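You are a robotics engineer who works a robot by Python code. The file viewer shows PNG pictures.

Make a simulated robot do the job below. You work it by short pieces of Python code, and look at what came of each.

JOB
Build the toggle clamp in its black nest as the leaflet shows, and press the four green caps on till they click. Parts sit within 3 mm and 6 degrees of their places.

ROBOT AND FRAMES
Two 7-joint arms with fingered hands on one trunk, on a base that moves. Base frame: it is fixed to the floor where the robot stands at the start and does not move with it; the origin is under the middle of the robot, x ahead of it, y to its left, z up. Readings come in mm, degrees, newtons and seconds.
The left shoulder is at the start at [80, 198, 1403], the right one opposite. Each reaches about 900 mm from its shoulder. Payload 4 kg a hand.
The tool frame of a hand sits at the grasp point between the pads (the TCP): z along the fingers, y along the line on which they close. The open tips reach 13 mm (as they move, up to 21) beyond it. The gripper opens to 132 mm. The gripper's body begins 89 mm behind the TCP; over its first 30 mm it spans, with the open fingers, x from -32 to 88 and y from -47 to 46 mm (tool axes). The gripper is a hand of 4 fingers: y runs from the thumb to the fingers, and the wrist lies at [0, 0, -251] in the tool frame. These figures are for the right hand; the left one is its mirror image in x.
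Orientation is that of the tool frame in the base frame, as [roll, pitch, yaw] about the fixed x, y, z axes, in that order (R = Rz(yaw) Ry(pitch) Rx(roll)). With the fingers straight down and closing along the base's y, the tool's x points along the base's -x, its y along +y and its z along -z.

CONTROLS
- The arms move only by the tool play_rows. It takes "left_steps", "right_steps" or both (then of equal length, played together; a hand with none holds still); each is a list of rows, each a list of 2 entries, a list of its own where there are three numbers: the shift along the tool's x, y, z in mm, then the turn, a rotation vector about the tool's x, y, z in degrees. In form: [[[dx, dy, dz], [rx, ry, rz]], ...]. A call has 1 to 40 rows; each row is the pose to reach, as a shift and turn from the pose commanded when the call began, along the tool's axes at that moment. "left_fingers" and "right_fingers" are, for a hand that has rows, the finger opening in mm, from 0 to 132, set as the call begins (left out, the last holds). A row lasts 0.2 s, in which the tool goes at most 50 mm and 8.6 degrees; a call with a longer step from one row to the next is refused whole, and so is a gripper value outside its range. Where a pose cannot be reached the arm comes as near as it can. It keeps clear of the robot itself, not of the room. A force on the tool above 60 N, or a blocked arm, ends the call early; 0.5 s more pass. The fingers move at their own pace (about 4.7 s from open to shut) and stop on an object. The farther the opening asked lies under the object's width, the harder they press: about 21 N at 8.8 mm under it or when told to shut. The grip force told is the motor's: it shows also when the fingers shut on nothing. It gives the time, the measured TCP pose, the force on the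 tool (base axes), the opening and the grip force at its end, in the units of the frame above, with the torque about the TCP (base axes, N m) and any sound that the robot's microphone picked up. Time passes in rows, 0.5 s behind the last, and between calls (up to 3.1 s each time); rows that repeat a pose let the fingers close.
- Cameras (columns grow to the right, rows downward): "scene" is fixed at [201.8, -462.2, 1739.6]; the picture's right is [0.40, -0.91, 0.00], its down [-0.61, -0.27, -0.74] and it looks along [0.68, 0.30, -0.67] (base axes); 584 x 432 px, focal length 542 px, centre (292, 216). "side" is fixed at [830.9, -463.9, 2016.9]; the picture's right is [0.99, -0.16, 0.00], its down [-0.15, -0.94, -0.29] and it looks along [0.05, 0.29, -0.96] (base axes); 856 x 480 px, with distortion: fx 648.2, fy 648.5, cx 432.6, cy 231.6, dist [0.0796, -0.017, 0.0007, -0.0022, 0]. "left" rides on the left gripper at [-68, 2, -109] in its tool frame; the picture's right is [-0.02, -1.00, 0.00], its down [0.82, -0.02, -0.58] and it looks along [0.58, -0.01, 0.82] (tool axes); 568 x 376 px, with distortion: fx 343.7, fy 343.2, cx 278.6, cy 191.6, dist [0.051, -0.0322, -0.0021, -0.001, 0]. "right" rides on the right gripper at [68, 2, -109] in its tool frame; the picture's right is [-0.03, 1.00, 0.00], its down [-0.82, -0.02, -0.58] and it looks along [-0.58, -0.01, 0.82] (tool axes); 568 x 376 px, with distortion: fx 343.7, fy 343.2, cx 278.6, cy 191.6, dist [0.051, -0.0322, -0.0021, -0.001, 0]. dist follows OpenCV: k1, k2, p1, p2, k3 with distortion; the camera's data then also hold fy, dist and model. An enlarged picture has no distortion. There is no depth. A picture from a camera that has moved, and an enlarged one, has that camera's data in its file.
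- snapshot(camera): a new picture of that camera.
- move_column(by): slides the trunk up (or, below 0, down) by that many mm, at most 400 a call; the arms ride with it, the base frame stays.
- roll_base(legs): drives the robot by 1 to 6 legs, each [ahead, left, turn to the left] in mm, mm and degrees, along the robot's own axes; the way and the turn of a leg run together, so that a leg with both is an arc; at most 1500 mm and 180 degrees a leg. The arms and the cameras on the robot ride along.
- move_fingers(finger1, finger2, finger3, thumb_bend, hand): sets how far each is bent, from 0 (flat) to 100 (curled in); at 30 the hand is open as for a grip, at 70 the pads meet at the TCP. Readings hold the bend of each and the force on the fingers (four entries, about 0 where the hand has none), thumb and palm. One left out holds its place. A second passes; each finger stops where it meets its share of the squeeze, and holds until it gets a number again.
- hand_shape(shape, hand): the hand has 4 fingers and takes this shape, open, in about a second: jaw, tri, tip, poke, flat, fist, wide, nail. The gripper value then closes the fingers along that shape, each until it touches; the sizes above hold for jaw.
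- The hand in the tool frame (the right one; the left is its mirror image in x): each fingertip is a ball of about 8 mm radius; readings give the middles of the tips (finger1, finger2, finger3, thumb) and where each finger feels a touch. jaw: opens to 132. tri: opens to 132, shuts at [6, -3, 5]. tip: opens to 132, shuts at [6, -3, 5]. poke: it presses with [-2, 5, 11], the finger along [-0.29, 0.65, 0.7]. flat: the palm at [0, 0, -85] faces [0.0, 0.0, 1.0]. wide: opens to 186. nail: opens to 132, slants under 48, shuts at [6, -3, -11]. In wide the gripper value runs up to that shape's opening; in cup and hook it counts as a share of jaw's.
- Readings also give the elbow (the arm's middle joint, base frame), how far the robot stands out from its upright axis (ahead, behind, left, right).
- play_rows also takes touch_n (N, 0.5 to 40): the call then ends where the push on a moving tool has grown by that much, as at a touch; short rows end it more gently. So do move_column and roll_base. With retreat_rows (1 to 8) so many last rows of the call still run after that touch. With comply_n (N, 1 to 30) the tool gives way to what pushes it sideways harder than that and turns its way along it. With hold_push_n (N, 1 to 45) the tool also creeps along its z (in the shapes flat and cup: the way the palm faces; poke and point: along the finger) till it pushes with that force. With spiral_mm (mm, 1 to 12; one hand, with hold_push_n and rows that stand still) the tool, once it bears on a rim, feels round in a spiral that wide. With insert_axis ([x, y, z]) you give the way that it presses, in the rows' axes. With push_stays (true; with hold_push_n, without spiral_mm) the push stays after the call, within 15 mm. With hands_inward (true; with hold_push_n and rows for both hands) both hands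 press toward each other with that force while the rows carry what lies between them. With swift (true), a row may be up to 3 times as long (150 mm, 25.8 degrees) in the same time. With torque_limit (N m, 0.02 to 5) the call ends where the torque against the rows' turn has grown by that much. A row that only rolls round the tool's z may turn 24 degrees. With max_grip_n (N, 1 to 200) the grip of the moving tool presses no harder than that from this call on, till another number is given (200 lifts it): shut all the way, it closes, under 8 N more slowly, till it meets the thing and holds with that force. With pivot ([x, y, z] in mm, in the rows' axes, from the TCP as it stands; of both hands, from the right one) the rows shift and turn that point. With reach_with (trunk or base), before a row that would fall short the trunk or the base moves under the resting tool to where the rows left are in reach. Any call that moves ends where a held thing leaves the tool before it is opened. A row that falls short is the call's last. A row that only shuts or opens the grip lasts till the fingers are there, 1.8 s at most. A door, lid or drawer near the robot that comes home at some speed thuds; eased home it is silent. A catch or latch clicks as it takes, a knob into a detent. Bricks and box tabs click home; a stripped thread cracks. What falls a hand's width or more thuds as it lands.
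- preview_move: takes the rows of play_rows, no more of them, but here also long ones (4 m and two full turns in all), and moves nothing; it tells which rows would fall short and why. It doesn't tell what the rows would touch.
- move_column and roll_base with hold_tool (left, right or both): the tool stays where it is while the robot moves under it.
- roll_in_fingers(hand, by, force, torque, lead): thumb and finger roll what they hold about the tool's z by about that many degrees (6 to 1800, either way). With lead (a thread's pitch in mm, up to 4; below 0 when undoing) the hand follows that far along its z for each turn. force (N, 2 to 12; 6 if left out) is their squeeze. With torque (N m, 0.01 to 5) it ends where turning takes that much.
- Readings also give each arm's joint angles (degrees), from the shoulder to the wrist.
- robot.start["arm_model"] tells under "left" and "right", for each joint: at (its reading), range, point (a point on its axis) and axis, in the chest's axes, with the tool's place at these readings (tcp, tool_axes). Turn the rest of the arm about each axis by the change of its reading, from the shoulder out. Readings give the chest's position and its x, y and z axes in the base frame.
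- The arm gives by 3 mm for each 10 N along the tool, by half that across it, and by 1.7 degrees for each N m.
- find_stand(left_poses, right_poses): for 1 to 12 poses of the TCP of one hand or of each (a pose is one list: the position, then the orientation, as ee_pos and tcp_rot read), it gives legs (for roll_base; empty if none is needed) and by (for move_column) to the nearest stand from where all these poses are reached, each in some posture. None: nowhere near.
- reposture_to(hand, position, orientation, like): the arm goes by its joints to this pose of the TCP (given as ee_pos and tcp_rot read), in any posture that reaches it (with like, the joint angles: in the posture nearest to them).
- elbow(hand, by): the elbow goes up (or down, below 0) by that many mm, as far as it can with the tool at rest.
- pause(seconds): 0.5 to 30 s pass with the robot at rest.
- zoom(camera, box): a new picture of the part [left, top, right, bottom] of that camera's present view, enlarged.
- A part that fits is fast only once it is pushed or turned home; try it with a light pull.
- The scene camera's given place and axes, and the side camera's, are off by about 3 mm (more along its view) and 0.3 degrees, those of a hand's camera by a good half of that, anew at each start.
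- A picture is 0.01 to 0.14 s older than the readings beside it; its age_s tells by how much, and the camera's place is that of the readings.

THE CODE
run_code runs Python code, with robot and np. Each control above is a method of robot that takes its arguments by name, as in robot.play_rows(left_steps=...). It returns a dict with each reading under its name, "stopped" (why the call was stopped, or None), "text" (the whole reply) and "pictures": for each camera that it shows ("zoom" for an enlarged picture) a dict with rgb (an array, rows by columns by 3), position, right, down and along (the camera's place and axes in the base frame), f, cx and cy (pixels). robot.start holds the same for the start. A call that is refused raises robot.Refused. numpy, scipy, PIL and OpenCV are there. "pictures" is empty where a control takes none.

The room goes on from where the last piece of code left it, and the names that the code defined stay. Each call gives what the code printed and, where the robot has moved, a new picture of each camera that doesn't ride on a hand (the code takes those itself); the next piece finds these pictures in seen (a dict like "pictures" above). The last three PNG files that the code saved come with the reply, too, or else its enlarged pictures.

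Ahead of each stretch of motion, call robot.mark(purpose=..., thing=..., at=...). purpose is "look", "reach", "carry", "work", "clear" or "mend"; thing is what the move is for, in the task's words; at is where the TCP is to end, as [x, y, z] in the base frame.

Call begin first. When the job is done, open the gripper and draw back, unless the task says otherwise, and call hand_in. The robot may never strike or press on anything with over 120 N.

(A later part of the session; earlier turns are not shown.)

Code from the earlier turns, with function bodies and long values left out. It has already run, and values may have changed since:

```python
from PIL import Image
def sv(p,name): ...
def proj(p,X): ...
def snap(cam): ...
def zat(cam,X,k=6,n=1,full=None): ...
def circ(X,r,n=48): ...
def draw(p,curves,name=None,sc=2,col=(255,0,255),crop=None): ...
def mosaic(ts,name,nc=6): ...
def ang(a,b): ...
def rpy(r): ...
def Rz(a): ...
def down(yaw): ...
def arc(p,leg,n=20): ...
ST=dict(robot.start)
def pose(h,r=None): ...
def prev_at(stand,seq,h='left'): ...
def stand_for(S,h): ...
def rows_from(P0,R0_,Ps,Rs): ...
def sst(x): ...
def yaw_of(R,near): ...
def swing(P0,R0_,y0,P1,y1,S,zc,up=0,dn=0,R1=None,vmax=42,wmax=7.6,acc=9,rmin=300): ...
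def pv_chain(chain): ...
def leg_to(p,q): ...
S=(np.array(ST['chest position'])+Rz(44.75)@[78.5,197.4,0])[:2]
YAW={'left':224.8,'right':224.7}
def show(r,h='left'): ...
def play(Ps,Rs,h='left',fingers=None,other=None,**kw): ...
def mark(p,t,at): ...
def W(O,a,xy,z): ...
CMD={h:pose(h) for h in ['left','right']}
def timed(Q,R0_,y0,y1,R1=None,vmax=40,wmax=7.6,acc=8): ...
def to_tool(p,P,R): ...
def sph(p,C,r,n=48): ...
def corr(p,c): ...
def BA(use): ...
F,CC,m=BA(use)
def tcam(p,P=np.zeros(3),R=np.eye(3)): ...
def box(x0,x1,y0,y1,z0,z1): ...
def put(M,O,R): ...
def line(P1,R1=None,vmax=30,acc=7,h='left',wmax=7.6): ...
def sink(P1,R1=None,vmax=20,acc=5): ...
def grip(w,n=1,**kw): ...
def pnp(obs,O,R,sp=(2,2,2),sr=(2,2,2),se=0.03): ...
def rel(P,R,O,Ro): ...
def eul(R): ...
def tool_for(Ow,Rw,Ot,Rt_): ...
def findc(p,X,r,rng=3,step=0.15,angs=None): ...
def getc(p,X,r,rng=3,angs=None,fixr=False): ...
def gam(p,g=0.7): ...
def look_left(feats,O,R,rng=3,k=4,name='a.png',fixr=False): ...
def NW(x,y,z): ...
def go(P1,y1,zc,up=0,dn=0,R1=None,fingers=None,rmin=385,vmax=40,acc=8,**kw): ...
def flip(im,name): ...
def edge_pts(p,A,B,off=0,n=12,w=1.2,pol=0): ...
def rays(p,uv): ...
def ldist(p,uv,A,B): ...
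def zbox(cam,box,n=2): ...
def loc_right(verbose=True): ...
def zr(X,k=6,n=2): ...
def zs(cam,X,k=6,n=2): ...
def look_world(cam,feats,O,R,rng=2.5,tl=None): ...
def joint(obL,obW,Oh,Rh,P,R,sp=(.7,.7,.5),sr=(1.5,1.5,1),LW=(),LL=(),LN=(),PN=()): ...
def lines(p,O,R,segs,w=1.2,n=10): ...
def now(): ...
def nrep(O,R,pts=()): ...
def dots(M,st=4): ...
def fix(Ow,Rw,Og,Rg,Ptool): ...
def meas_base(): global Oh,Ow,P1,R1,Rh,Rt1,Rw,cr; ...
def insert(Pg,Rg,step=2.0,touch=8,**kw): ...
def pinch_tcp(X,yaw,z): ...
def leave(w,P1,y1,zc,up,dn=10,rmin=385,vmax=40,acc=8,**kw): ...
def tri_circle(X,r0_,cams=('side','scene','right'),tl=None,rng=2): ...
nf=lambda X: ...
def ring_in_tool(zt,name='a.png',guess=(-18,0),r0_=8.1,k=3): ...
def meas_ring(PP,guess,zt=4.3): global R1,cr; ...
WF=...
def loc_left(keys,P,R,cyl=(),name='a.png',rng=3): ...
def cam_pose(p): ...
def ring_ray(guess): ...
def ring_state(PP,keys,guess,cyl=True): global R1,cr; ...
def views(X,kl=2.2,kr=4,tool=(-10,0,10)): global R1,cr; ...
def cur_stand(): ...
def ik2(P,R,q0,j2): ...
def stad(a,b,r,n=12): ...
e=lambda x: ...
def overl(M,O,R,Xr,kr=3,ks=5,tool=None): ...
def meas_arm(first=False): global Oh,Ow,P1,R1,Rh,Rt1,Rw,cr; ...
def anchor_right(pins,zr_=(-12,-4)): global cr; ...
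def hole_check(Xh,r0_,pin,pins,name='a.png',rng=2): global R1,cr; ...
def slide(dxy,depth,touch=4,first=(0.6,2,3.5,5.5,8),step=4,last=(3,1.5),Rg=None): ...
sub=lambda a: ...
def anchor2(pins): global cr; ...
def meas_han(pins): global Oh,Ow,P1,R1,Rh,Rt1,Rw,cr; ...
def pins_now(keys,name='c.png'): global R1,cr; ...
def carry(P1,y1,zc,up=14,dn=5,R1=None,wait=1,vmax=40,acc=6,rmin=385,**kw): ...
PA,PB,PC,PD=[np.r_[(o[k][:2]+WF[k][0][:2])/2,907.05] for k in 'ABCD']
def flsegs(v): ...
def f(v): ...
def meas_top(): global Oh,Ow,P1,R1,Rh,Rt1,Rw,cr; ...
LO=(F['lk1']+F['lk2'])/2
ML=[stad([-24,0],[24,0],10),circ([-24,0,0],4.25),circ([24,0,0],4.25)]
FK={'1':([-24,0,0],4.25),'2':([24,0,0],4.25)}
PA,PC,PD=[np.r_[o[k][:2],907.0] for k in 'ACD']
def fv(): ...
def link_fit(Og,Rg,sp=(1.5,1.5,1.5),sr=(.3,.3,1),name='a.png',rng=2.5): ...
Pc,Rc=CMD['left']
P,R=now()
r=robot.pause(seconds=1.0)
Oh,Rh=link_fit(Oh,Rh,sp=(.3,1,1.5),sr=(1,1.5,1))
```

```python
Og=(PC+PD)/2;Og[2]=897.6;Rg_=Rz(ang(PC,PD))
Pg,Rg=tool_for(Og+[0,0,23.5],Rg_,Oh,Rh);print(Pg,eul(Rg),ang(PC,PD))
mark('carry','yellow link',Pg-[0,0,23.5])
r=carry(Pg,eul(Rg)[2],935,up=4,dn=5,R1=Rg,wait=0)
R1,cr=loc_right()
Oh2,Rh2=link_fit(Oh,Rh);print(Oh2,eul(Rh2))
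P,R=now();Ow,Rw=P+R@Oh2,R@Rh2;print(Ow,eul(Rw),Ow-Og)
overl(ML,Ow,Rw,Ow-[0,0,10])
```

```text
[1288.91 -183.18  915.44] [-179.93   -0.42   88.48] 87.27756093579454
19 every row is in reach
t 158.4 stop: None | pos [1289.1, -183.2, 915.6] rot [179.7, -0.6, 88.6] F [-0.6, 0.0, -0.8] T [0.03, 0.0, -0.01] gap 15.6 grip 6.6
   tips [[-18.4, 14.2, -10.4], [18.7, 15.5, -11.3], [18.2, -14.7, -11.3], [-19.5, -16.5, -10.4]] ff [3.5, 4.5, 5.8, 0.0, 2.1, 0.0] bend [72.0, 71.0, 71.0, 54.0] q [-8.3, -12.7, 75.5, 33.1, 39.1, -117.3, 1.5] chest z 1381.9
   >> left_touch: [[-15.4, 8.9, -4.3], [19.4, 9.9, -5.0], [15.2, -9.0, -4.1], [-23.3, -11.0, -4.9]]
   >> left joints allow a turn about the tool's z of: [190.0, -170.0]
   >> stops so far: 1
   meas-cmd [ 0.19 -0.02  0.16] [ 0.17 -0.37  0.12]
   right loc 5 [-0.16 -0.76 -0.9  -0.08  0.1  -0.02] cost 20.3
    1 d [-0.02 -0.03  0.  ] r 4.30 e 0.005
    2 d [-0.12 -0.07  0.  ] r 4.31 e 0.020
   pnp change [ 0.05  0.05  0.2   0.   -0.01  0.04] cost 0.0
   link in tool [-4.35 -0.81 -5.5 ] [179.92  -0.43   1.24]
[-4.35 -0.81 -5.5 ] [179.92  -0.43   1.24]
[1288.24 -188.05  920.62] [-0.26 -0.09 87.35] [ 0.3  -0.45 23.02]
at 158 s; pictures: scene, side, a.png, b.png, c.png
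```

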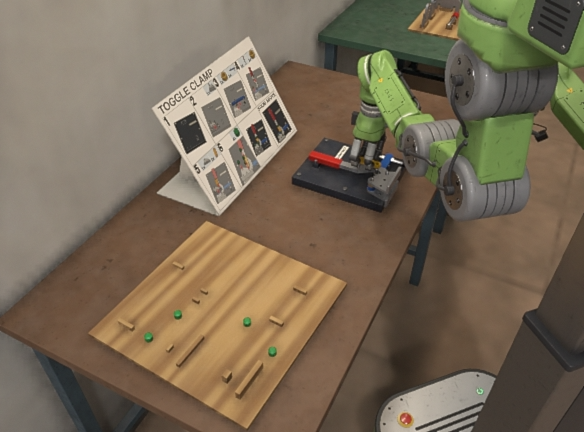

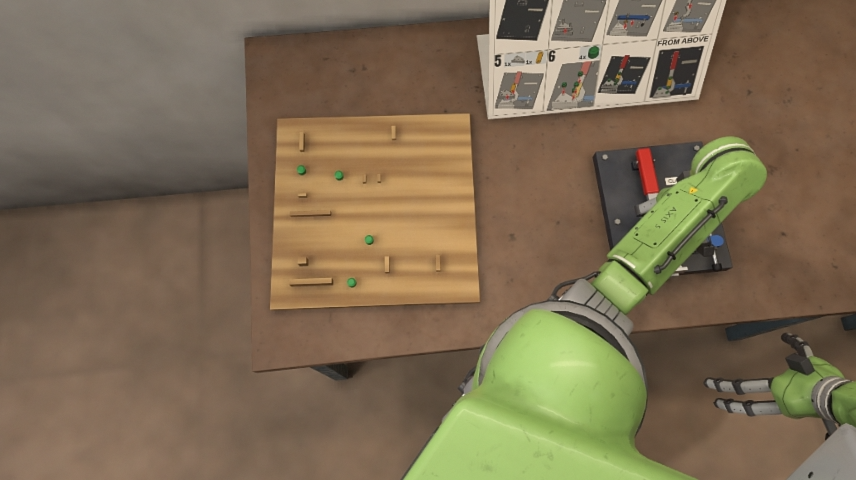

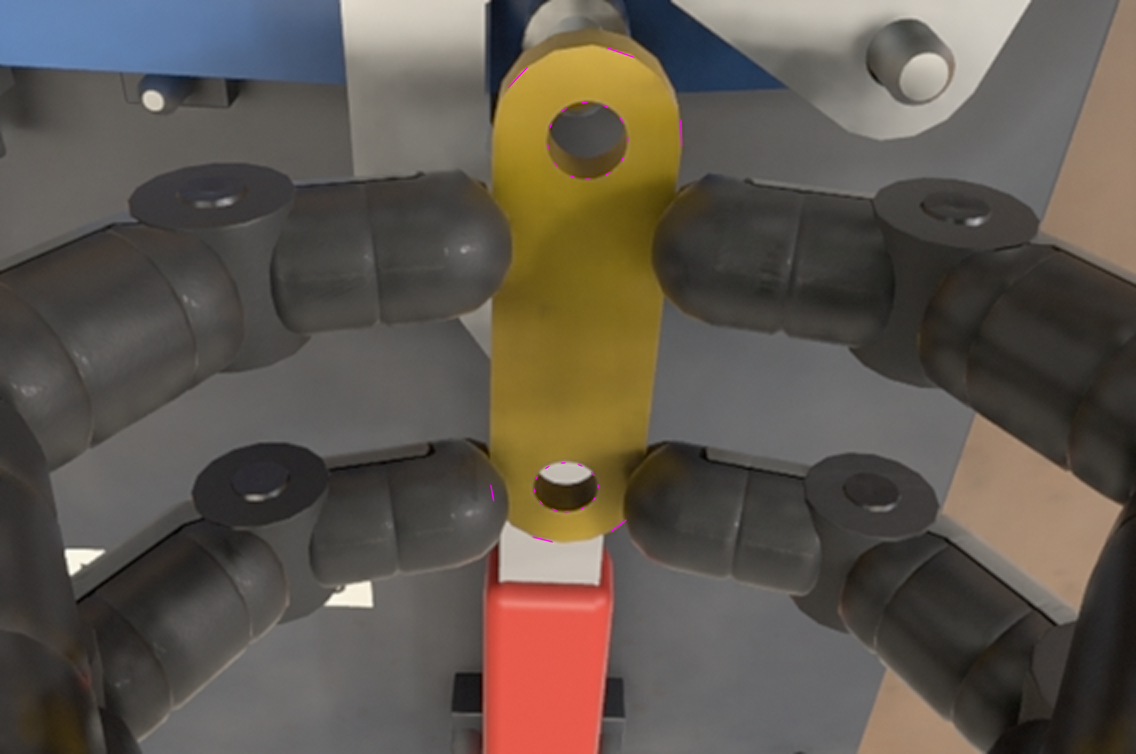

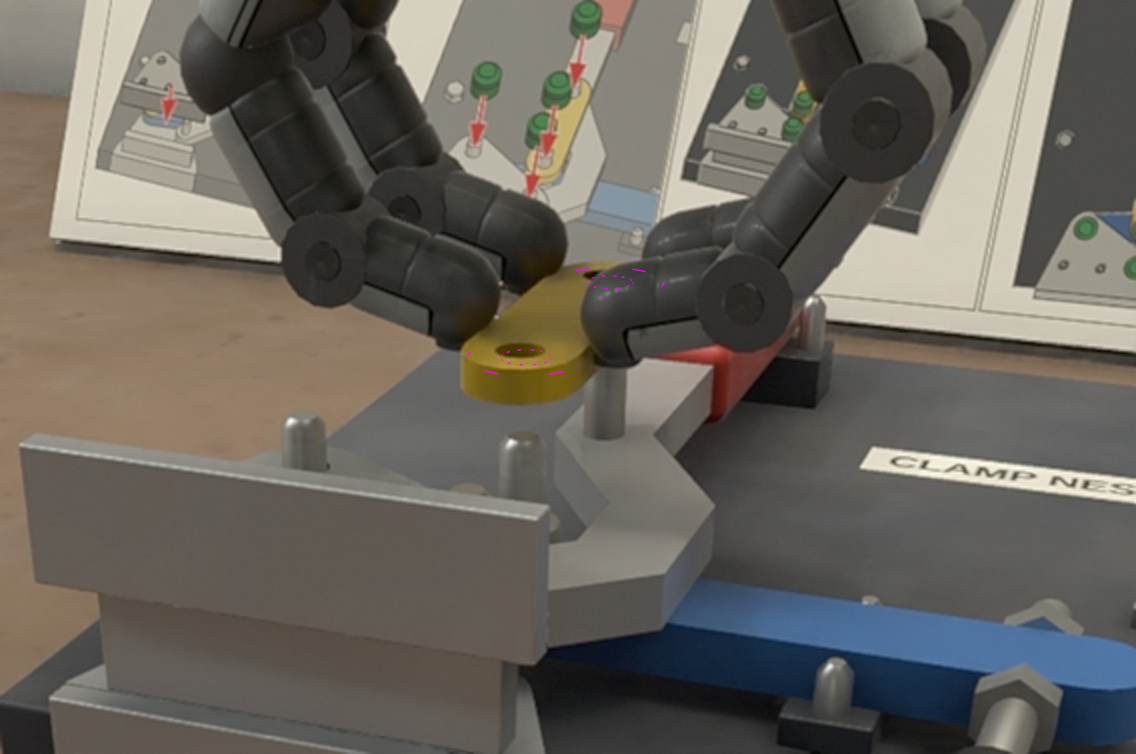

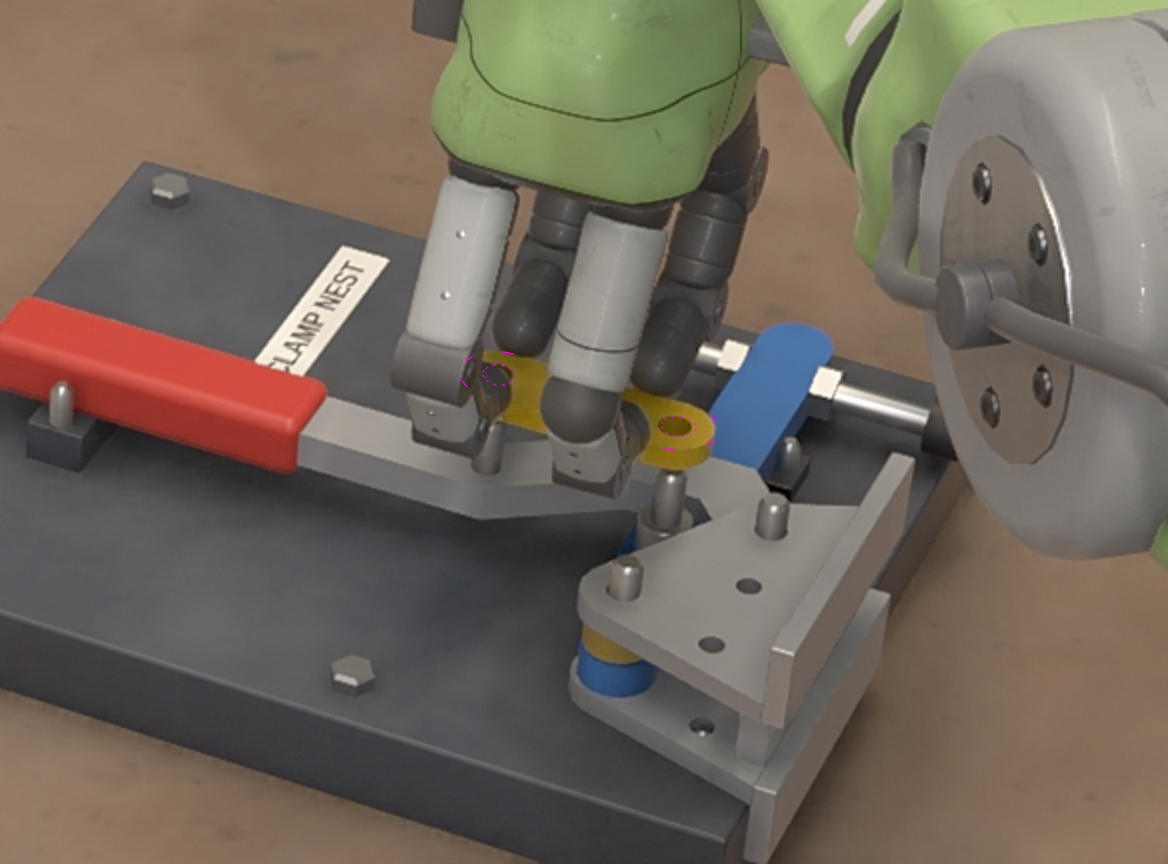

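```python
R1,cr=loc_right();anchor_right([PA,PC],zr_=(-8,-3))
P,R=now()
obL=look_left(FK,Oh2,Rh2,name=None)
O_,Ro_=rel(P,R,np.zeros(3),np.eye(3));obN=look_left({k:WF[k] for k in ['A','g2']},O_,Ro_,rng=3,name='a.png',k=5)
tl=[]
obW=look_world('scene',{'1':FK['1'],'2':([24,0,0],4.25,np.arange(160,330,8))},Ow,Rw,tl=tl);obW.update(look_world('right',{'1':FK['1']},Ow,Rw,tl=tl))
Oh3,Rh3,P3,R3=joint(obL,obW,Oh2,Rh2,P,R,sp=(.3,.3,.5),sr=(1,1,.3),PN=list(obN.values()))
Ow,Rw=P3+R3@Oh3,R3@Rh3;print(Ow,eul(Rw),Ow-Og,'holes-pins',Ow+Rw@[-24,0,0]-PC,Ow+Rw@[24,0,0]-PD)
mosaic(tl,'a.png',3)
MM=put(ML,Ow,Rw)+[circ(X-[0,0,d],rr) for X in (PA,PB,PC,PD) for d,rr in((0,2.75),(15.4 if X is PC or X is PD else 9.2,4))]
overl(MM,np.zeros(3),np.eye(3),Ow-[0,8,12],kr=5,ks=6)
```

```text
right loc 5 [-0.17 -0.77 -0.91 -0.08  0.1  -0.02] cost 20.1
   anchor [[0.01, 0.0, -0.0], [-0.02, -0.01, 0.0]]
    1 d [-0.01  0.    0.  ] r 4.30 e 0.004
    2 d [ 0.01 -0.01  0.  ] r 4.32 e 0.015
    A d [ 1.7  -0.99  0.  ] r 2.72 e 0.008
    g2 d [ 0.96 -0.56  0.  ] r 1.42 e 0.003
    scene 1 d [0.77 0.44 0.  ] e 0.107
    scene 2 d [0.8  0.16 0.  ] e 0.087
    right 1 d [3.31 2.29 0.  ] e 0.053
   joint: part [0.01 0.   0.01 0.   0.04 0.01] tool [-1.22  0.5   0.92 -0.04  0.05 -0.2 ] cost 5.0
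[1287.01 -187.54  921.52] [-0.2  -0.09 87.14] [-0.93  0.06 23.92] holes-pins [-0.96  0.49 14.49] [-0.89 -0.38 14.56]
at 158 s; pictures: a.png, b.png, c.png
```

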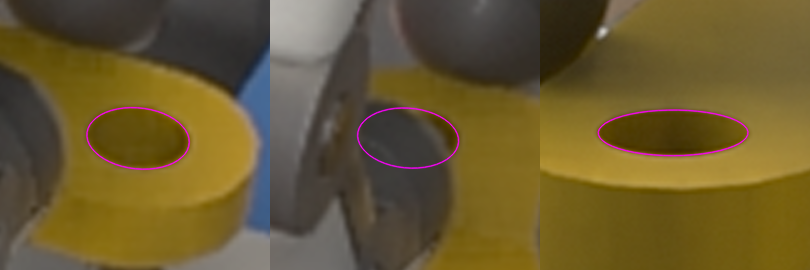

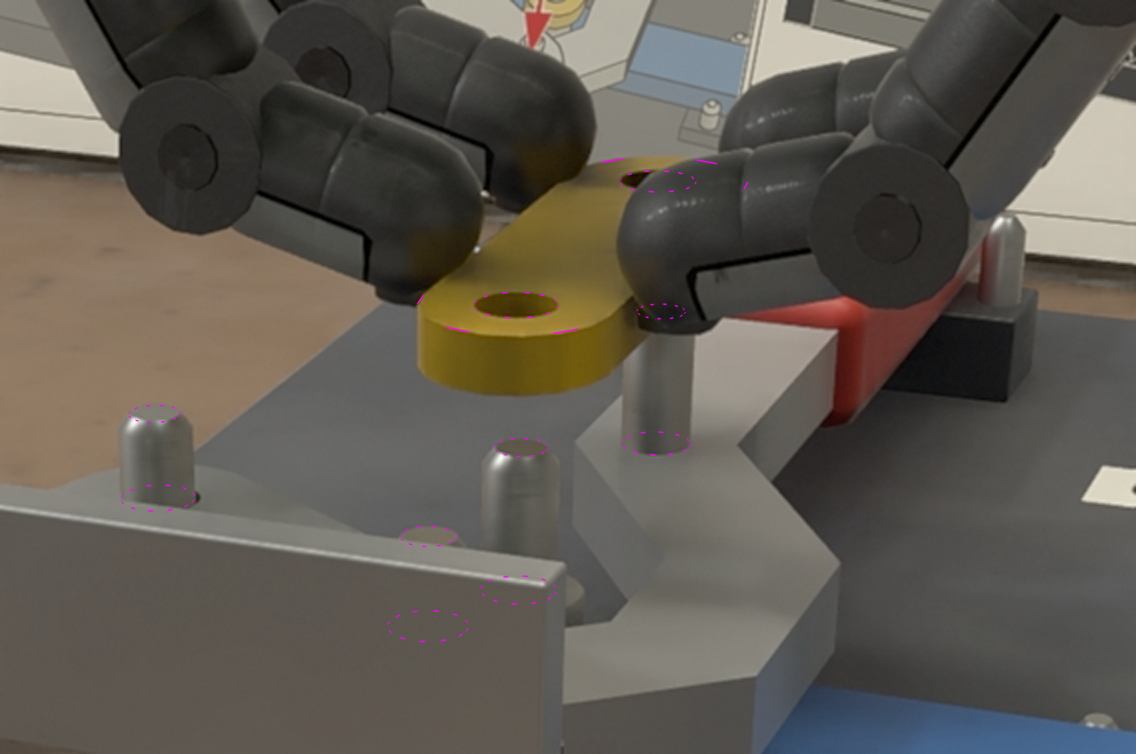

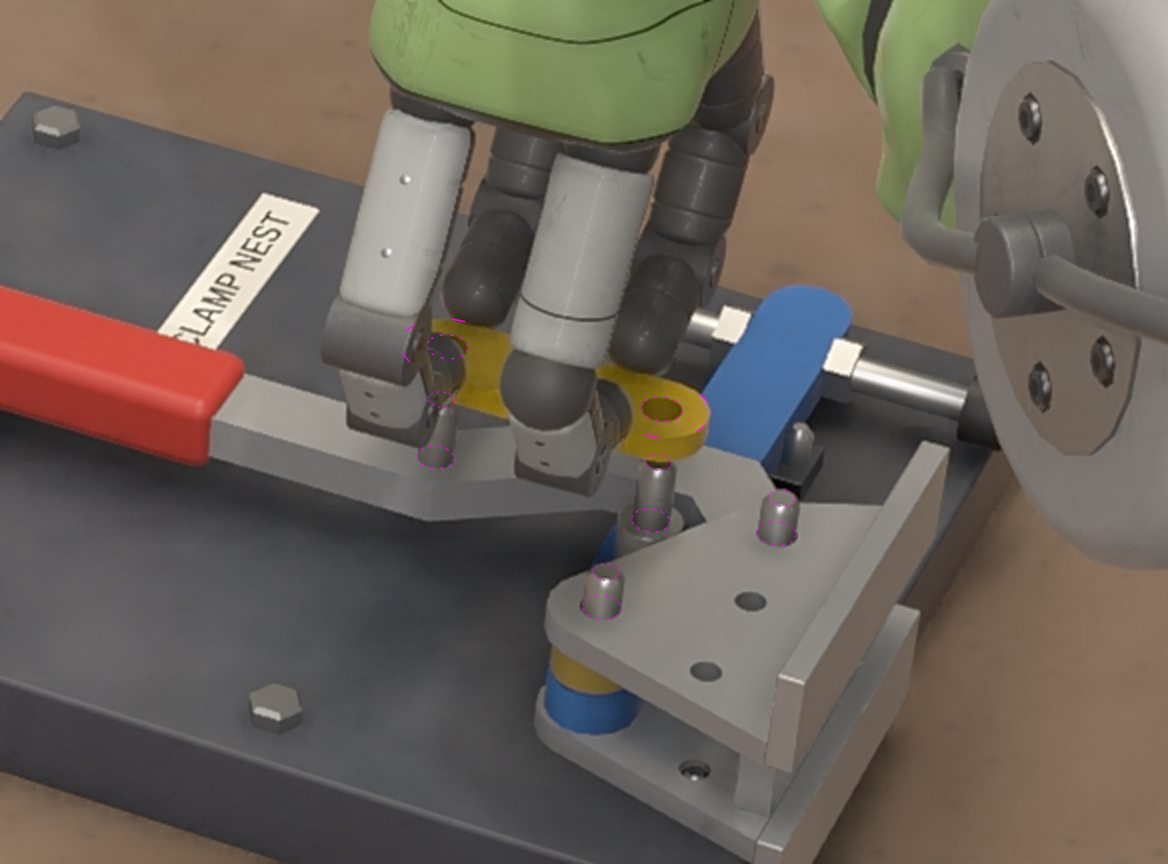

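```python
Pg,Rg=fix(Ow,Rw,Og+[0,0,16.9],Rg_,P3);print(Pg,eul(Rg))
r=play(*sink(Pg,Rg,acc=2.5))
def link_state(keys=('A','g2')):
    global R1,cr,Oh3,Rh3,P3,R3,Ow,Rw
    R1,cr=loc_right();anchor_right([PA],zr_=(-8,-3))
    P,R=now();P=P+[-1,0.4,0.7];Ow,Rw=P+R@Oh3,R@Rh3
    obL=look_left(FK,Oh3,Rh3,name=None)
    O_,Ro_=rel(P,R,np.zeros(3),np.eye(3));obN=look_left({k:WF[k] for k in keys},O_,Ro_,rng=3,name=None,k=5)
    obW=look_world('scene',{'1':FK['1']},Ow,Rw);obW.update(look_world('right',{'1':FK['1']},Ow,Rw))
    Oh3,Rh3,P3,R3=joint(obL,obW,Oh3,Rh3,P,R,sp=(.3,.3,.5),sr=(1,1,.3),PN=list(obN.values()))
    Ow,Rw=P3+R3@Oh3,R3@Rh3;print(Ow,eul(Rw),Ow-Og,'holes-pins',Ow+Rw@[-24,0,0]-PC,Ow+Rw@[24,0,0]-PD)
    MM=put(ML,Ow,Rw)+[circ(X-[0,0,d],rr) for X in (PA,PB,PC,PD) for d,rr in((0,2.75),(15.4 if X is PC or X is PD else 9.2,4))]
    sv(gam(zat('left',[0,0,-8],k=1.5,full=tcam(snap('left')))),'a.png')
    overl(MM,np.zeros(3),np.eye(3),Ow-[0,8,8],kr=5,ks=6)
link_state()
```

```text
[1289.8  -183.25  908.4 ] [-179.73   -0.33   88.62]
t 160.0 stop: None | pos [1288.8, -183.3, 907.9] rot [179.9, -0.4, 88.4] F [0.7, -0.8, -0.7] T [0.02, 0.0, 0.02] gap 15.5 grip 6.4
   tips [[-18.4, 14.2, -10.4], [18.7, 15.5, -11.3], [18.2, -14.7, -11.3], [-19.5, -16.5, -10.4]] ff [3.0, 4.6, 5.7, 0.1, 1.8, 0.0] bend [72.0, 71.0, 71.0, 54.0] q [-8.3, -12.1, 73.4, 34.2, 38.9, -116.9, 1.1] chest z 1381.9
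   >> left_touch: [[-15.3, 9.0, -4.2], [19.2, 9.9, -4.8], [14.8, -9.2, -3.9], [-23.3, -10.8, -5.4]]
   >> left joints allow a turn about the tool's z of: [180.0, -170.0]
   >> stops so far: 1
   meas-cmd [-1.   -0.05 -0.5 ] [ 0.06 -0.37 -0.22]
   right loc 5 [-0.13 -0.93 -0.89 -0.07  0.09 -0.02] cost 19.5
   anchor [[-0.03, -0.01, 0.0]]
    1 d [-0.01  0.    0.  ] r 4.31 e 0.001
    2 d [ 0.01 -0.    0.  ] r 4.30 e 0.020
    A d [0.47 0.88 0.  ] r 2.79 e 0.035
    g2 d [0.59 1.13 0.  ] r 1.43 e 0.002
    scene 1 d [-1.01  0.81  0.  ] e 0.107
    right 1 d [-1.38  0.3   0.  ] e 0.051
   joint: part [-0.02  0.   -0.04  0.    0.    0.  ] tool [-0.45 -0.92 -0.15 -0.03  0.04 -0.1 ] cost 2.2
[1286.88 -187.89  914.78] [-0.1   0.06 86.99] [-1.06 -0.29 17.18] holes-pins [-1.16  0.15  7.81] [-0.96 -0.73  7.76]
at 160 s; pictures: scene, side, a.png, b.png, c.png
```

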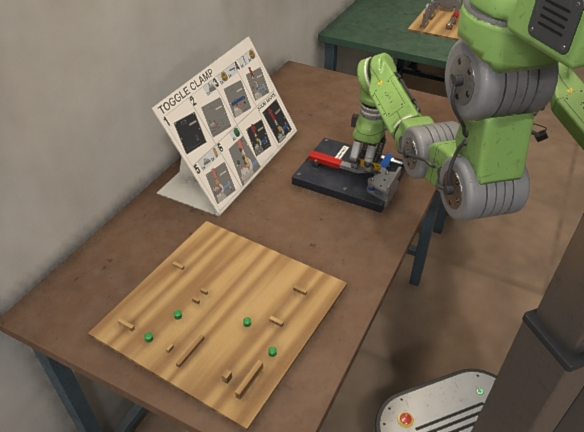

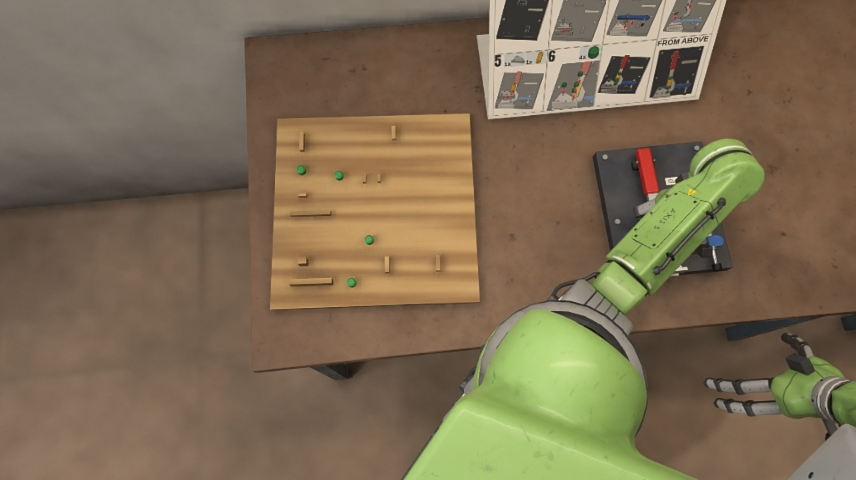

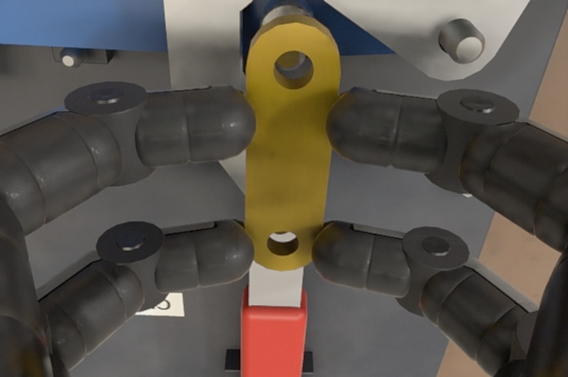

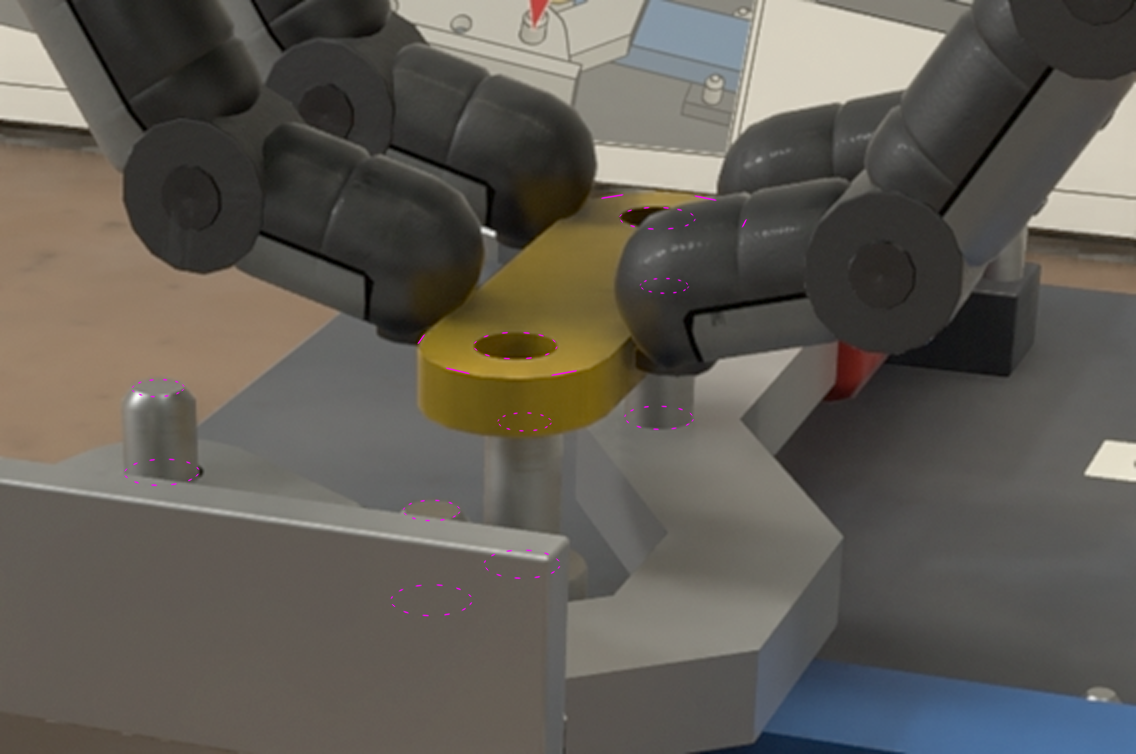

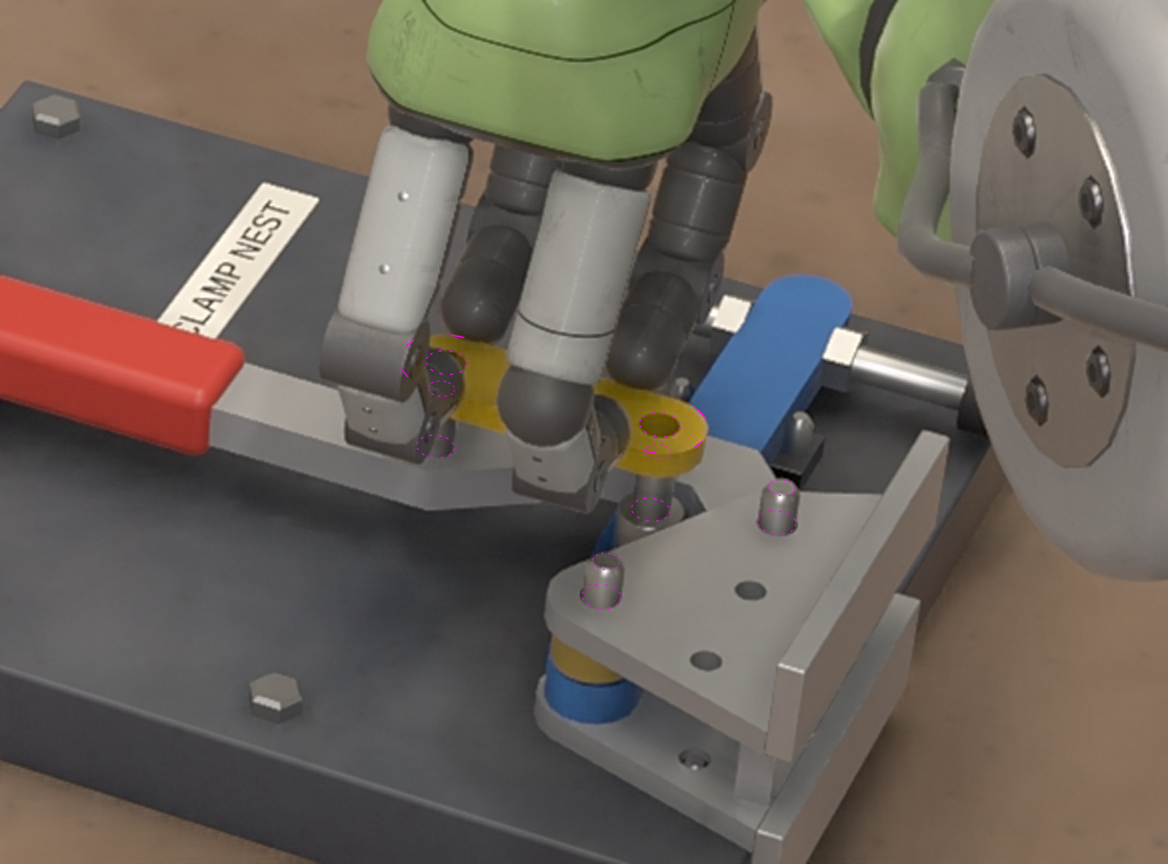

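```python
r=slide(np.array([0.95,0.25]),16.9,touch=6,first=(0.4,1.6,3,4.5,6.5,9))
link_state(keys=('A',))
```

```text
t 162.3 stop: None | pos [1289.7, -183.8, 892.7] rot [-180.0, -0.4, 88.3] F [0.0, -0.6, 0.7] T [-0.08, 0.02, 0.0] gap 15.5 grip 6.0
   tips [[-18.4, 14.2, -10.4], [18.7, 15.5, -11.3], [18.2, -14.7, -11.3], [-19.0, -16.0, -12.7]] ff [4.1, 4.6, 5.7, 0.0, 3.3, 0.0] bend [72.0, 71.0, 71.0, 54.0] q [-8.4, -10.8, 70.4, 33.9, 37.3, -113.9, -0.5] chest z 1381.9
   >> left_touch: [[-15.2, 9.7, -4.4], [19.1, 9.4, -3.2], [14.7, -9.6, -3.9], [-23.2, -10.8, -5.6]]
   >> left joints allow a turn about the tool's z of: [180.0, -180.0]
   >> stops so far: 1
   meas-cmd [-1.05 -0.8   1.2 ] [ 0.06 -0.27 -0.32]
   right loc 5 [-0.32 -0.84 -0.92 -0.08  0.05 -0.03] cost 9.6
   anchor [[0.02, 0.01, -0.0]]
    1 d [2.13 0.45 0.  ] r 4.35 e 0.051
    2 d [ 1.57 -2.82  0.  ] r 4.37 e 0.142
    A d [-0.66  0.54  0.  ] r 2.78 e 0.027
    scene 1 d [-0.72  1.07  0.  ] e 0.087
    right 1 d [-3.49 -1.53  0.  ] e 0.078
   joint: part [1.33 1.49 0.11 0.26 1.41 3.83] tool [ 0.57 -0.66 -0.66 -0.02  0.06 -0.25] cost 53.9
[1289.75 -186.74  898.13] [ 0.4  -1.34 82.9 ] [1.81 0.86 0.53] holes-pins [ 0.01  1.46 -9.43] [ 3.62  0.27 -8.31]
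at 162 s; pictures: scene, side, a.png, b.png, c.png
```

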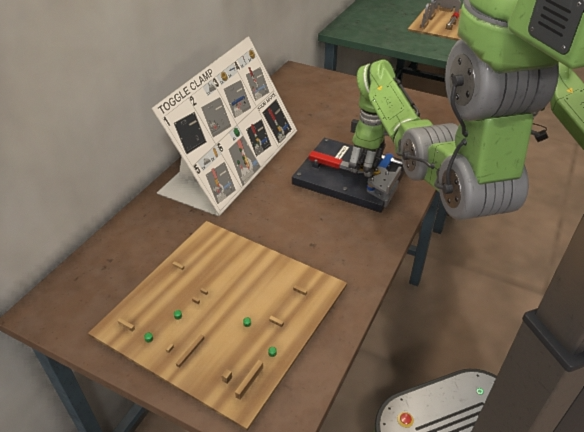

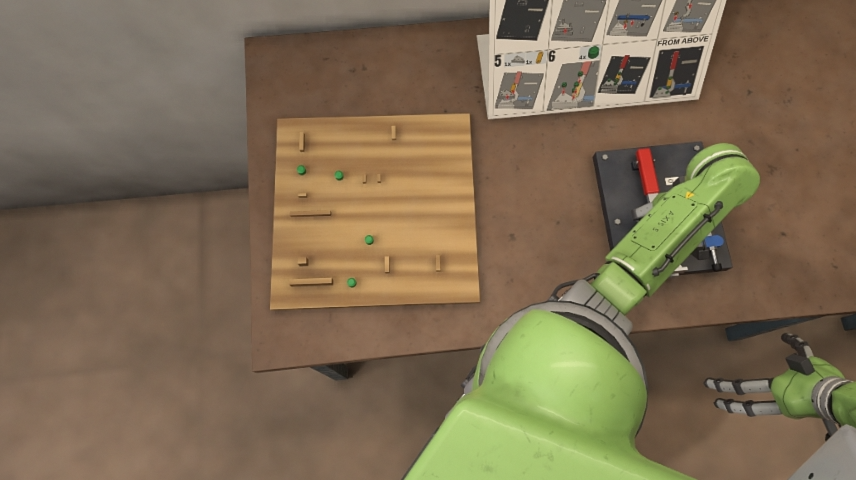

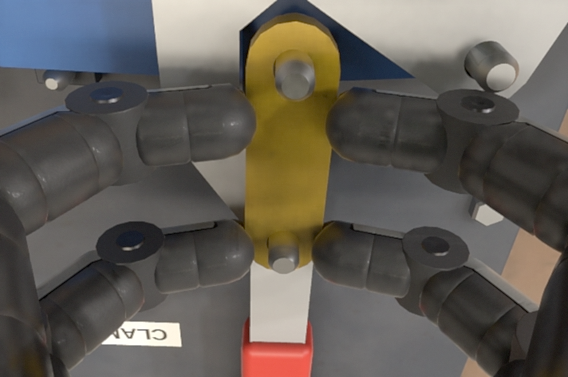

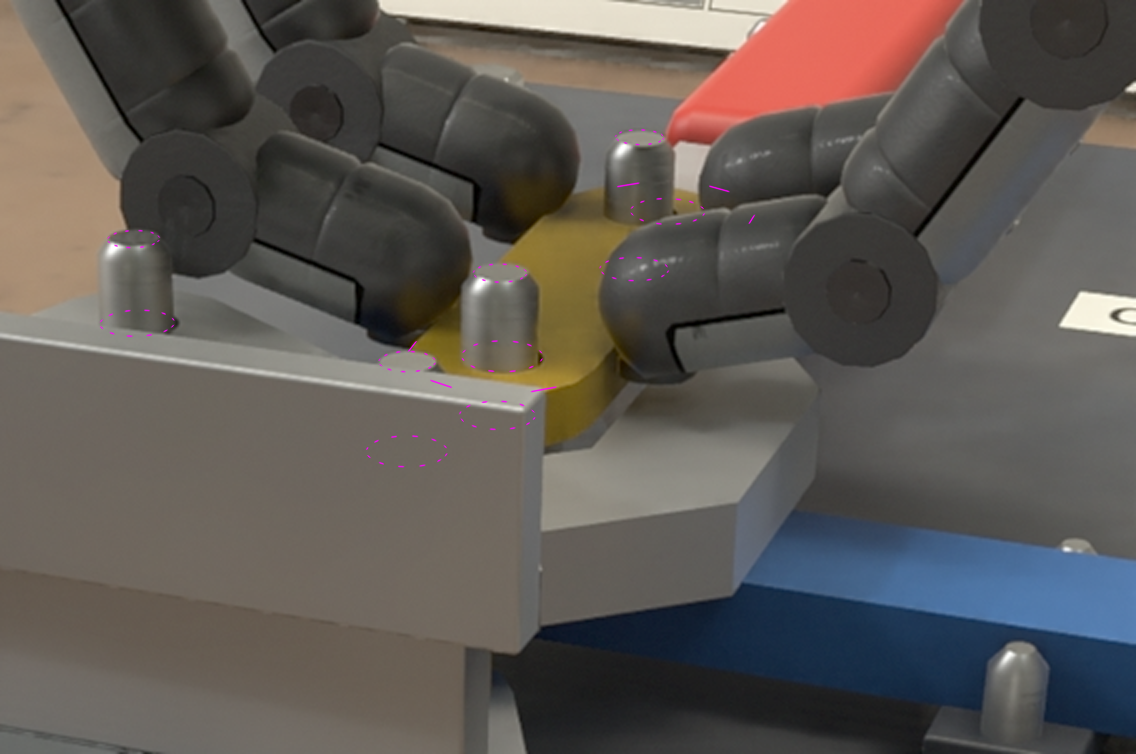

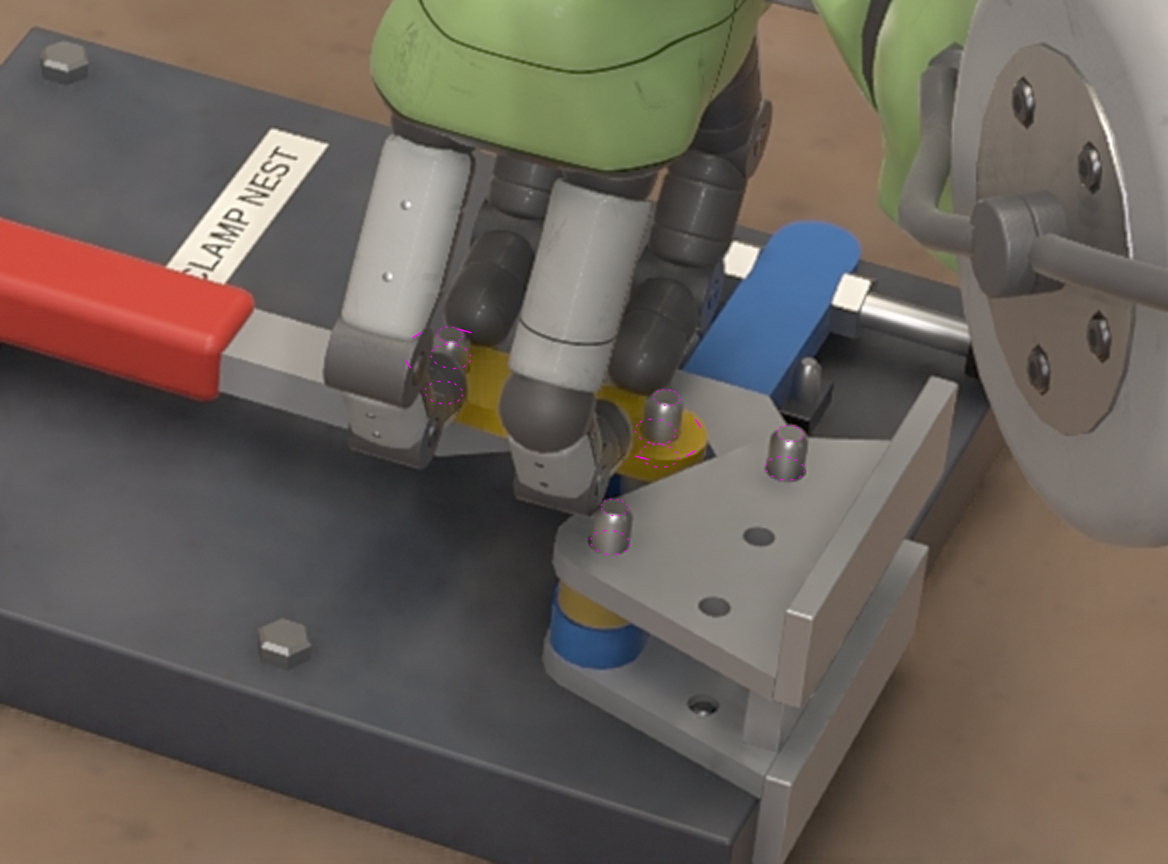

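```python
tl=[]
for cam in('scene','side'):
    for k in('cap1','cap2','cap3','cap4'):
        X=np.array(F[k]);p=zs(cam,X-[0,0,7],n=3);uv=proj(p,X-[0,0,7])
        tl.append(draw(gam(p),[],sc=4,crop=(uv[0],uv[1],40)))
mosaic(tl,'a.png',4)
r_=robot.zoom(camera='side',box=[540,38,660,118]);p=r_['pictures']['zoom'];sv(p,'b.png')
p=zr(np.array([1272,-201,900.]),k=6,n=3);uv=proj(p,np.array([1270,-201,900.]));Image.fromarray(draw(gam(p),[],sc=4,crop=(uv[0],uv[1],110))[::-1,::-1]).save('c.png')
print({k:F[k] for k in F if 'cap' in k})
```

```text
{'cap1': array([ 722.73, -188.15,  864.04]), 'cap2': array([ 764.13, -112.65,  864.03]), 'cap3': array([654.02,  45.11, 864.05]), 'cap4': array([723.61,  23.42, 864.04])}
at 162 s; pictures: a.png, b.png, c.png
```

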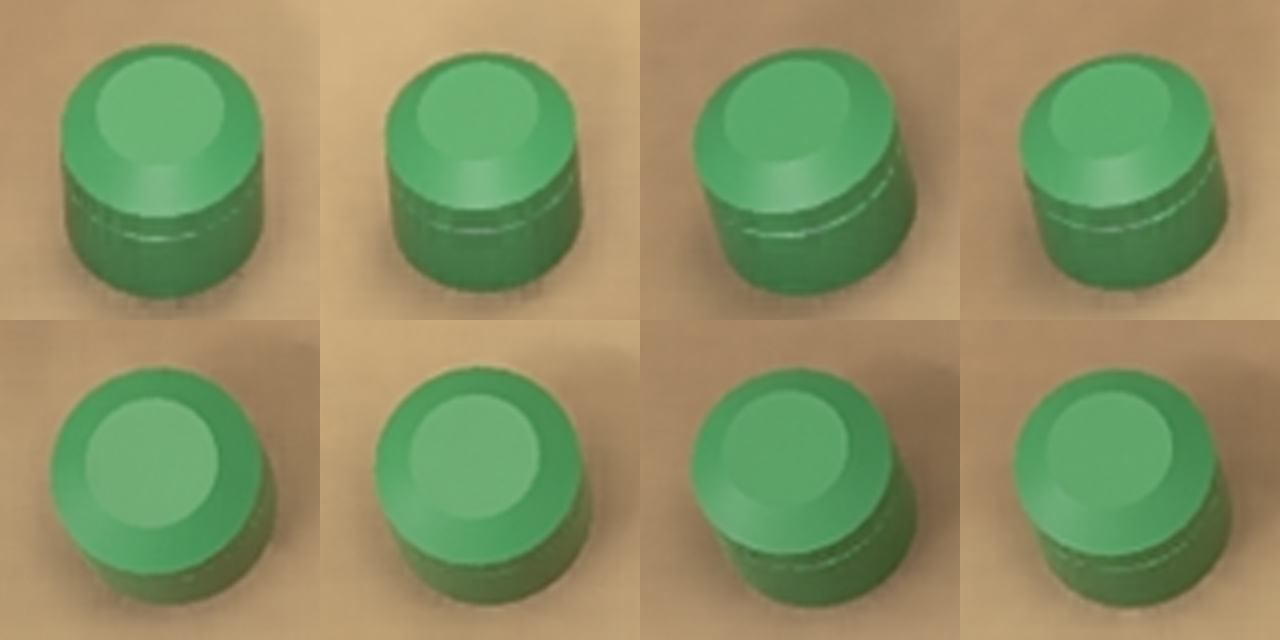

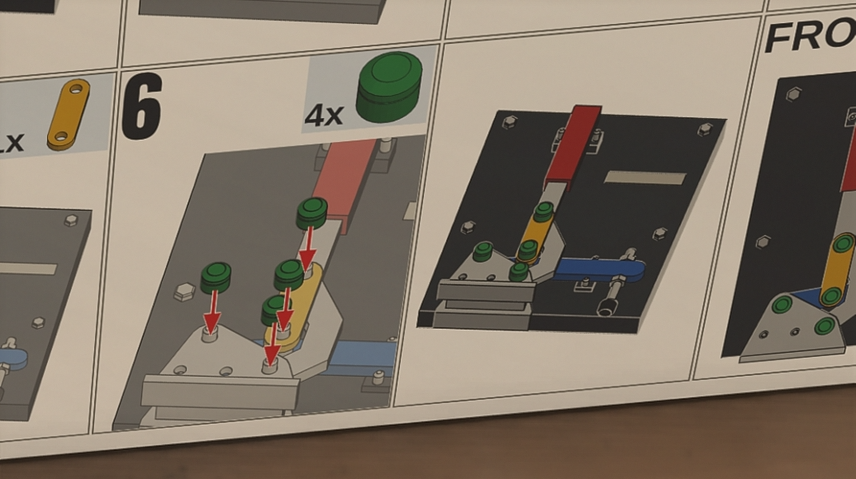

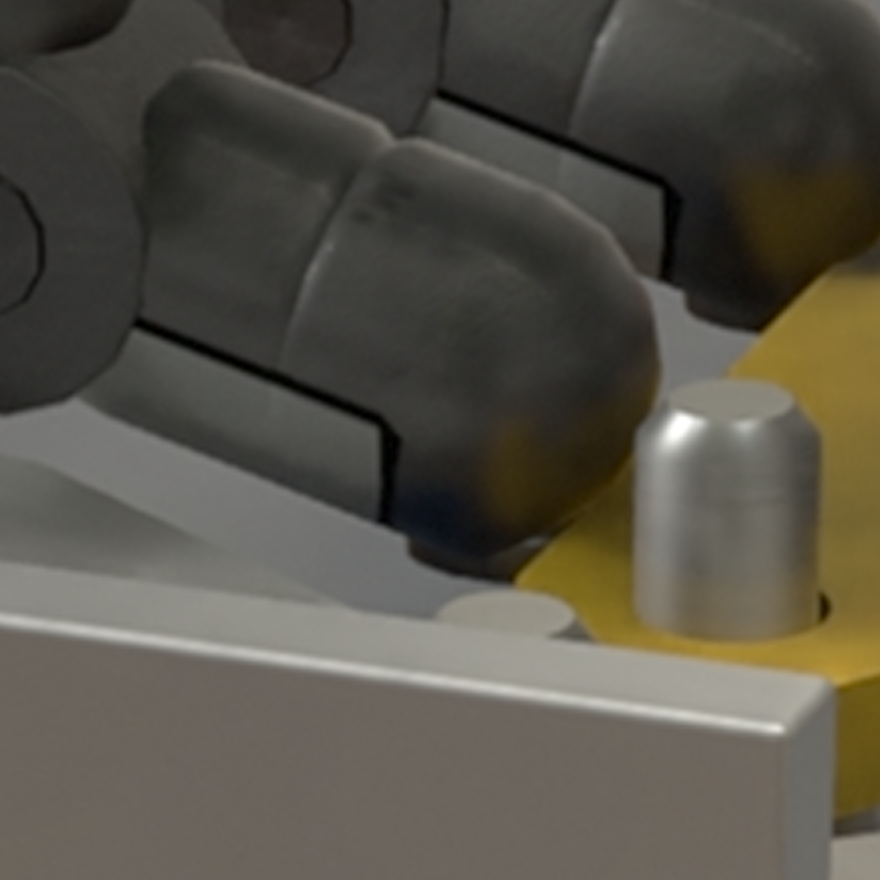

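```python
def cap_tcp(X,yaw,z): return np.r_[(np.array(X)-down(yaw)@[-18.4,-0.3,0])[:2],z]
P1=cap_tcp(F['cap2'],87,873)
mark('clear','yellow link',CMD['left'][0]+[0,0,22])
Ps,Rs=swing(*CMD['left'],YAW['left'],P1,87,S,935,up=20,dn=8,vmax=40,acc=7,rmin=385)
print(len(Ps),np.round(Ps[:4],1))
k=2
r=play([CMD['left'][0]]+Ps[:k],[CMD['left'][1]]+Rs[:k],fingers=26) if False else None
mark('reach','green cap',cap_tcp(F['cap2'],87,855))
r=leave(26,P1,87,935,up=20,dn=8,acc=7)
L=tcam(snap('left'));sv(gam(L),'a.png')
R1,cr=loc_right();flip(gam(zr(Og,k=4))['rgb'].astype('uint8'),'b.png');sv(gam(zs('side',Og,n=2)),'c.png')
```

```text
21 [[1290.8 -183.   897.1]
 [1290.8 -183.   909.5]
 [1282.8 -176.   924.2]
 [1263.2 -160.   931.4]]
22 every row is in reach
t 168.7 stop: None | pos [766.0, -94.3, 874.4] rot [179.9, 0.1, 86.8] F [0.9, 0.0, 0.0] T [-0.01, 0.01, -0.01] gap 25.2 grip 0.1
   tips [[-18.2, 21.0, -10.8], [18.0, 20.7, -11.2], [17.7, -21.2, -10.9], [-18.1, -20.7, -9.6]] ff [0.0, 0.0, 0.0, 0.0, 0.1, 0.0] bend [68.0, 68.0, 67.0, 52.0] q [71.4, -21.3, 66.3, 50.6, 39.8, -117.8, -79.7] chest z 1380.9
   >> left joints allow a turn about the tool's z of: [100.0, -260.0]
   >> stops so far: 1
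   meas-cmd [ 0.61 -0.01  1.4 ] [-0.11 -0.09 -0.2 ]
   right loc 6 [-1.13 -1.13 -0.35 -0.1   0.17  0.07] cost 12.4
at 169 s; pictures: scene, side, a.png, b.png, c.png
```

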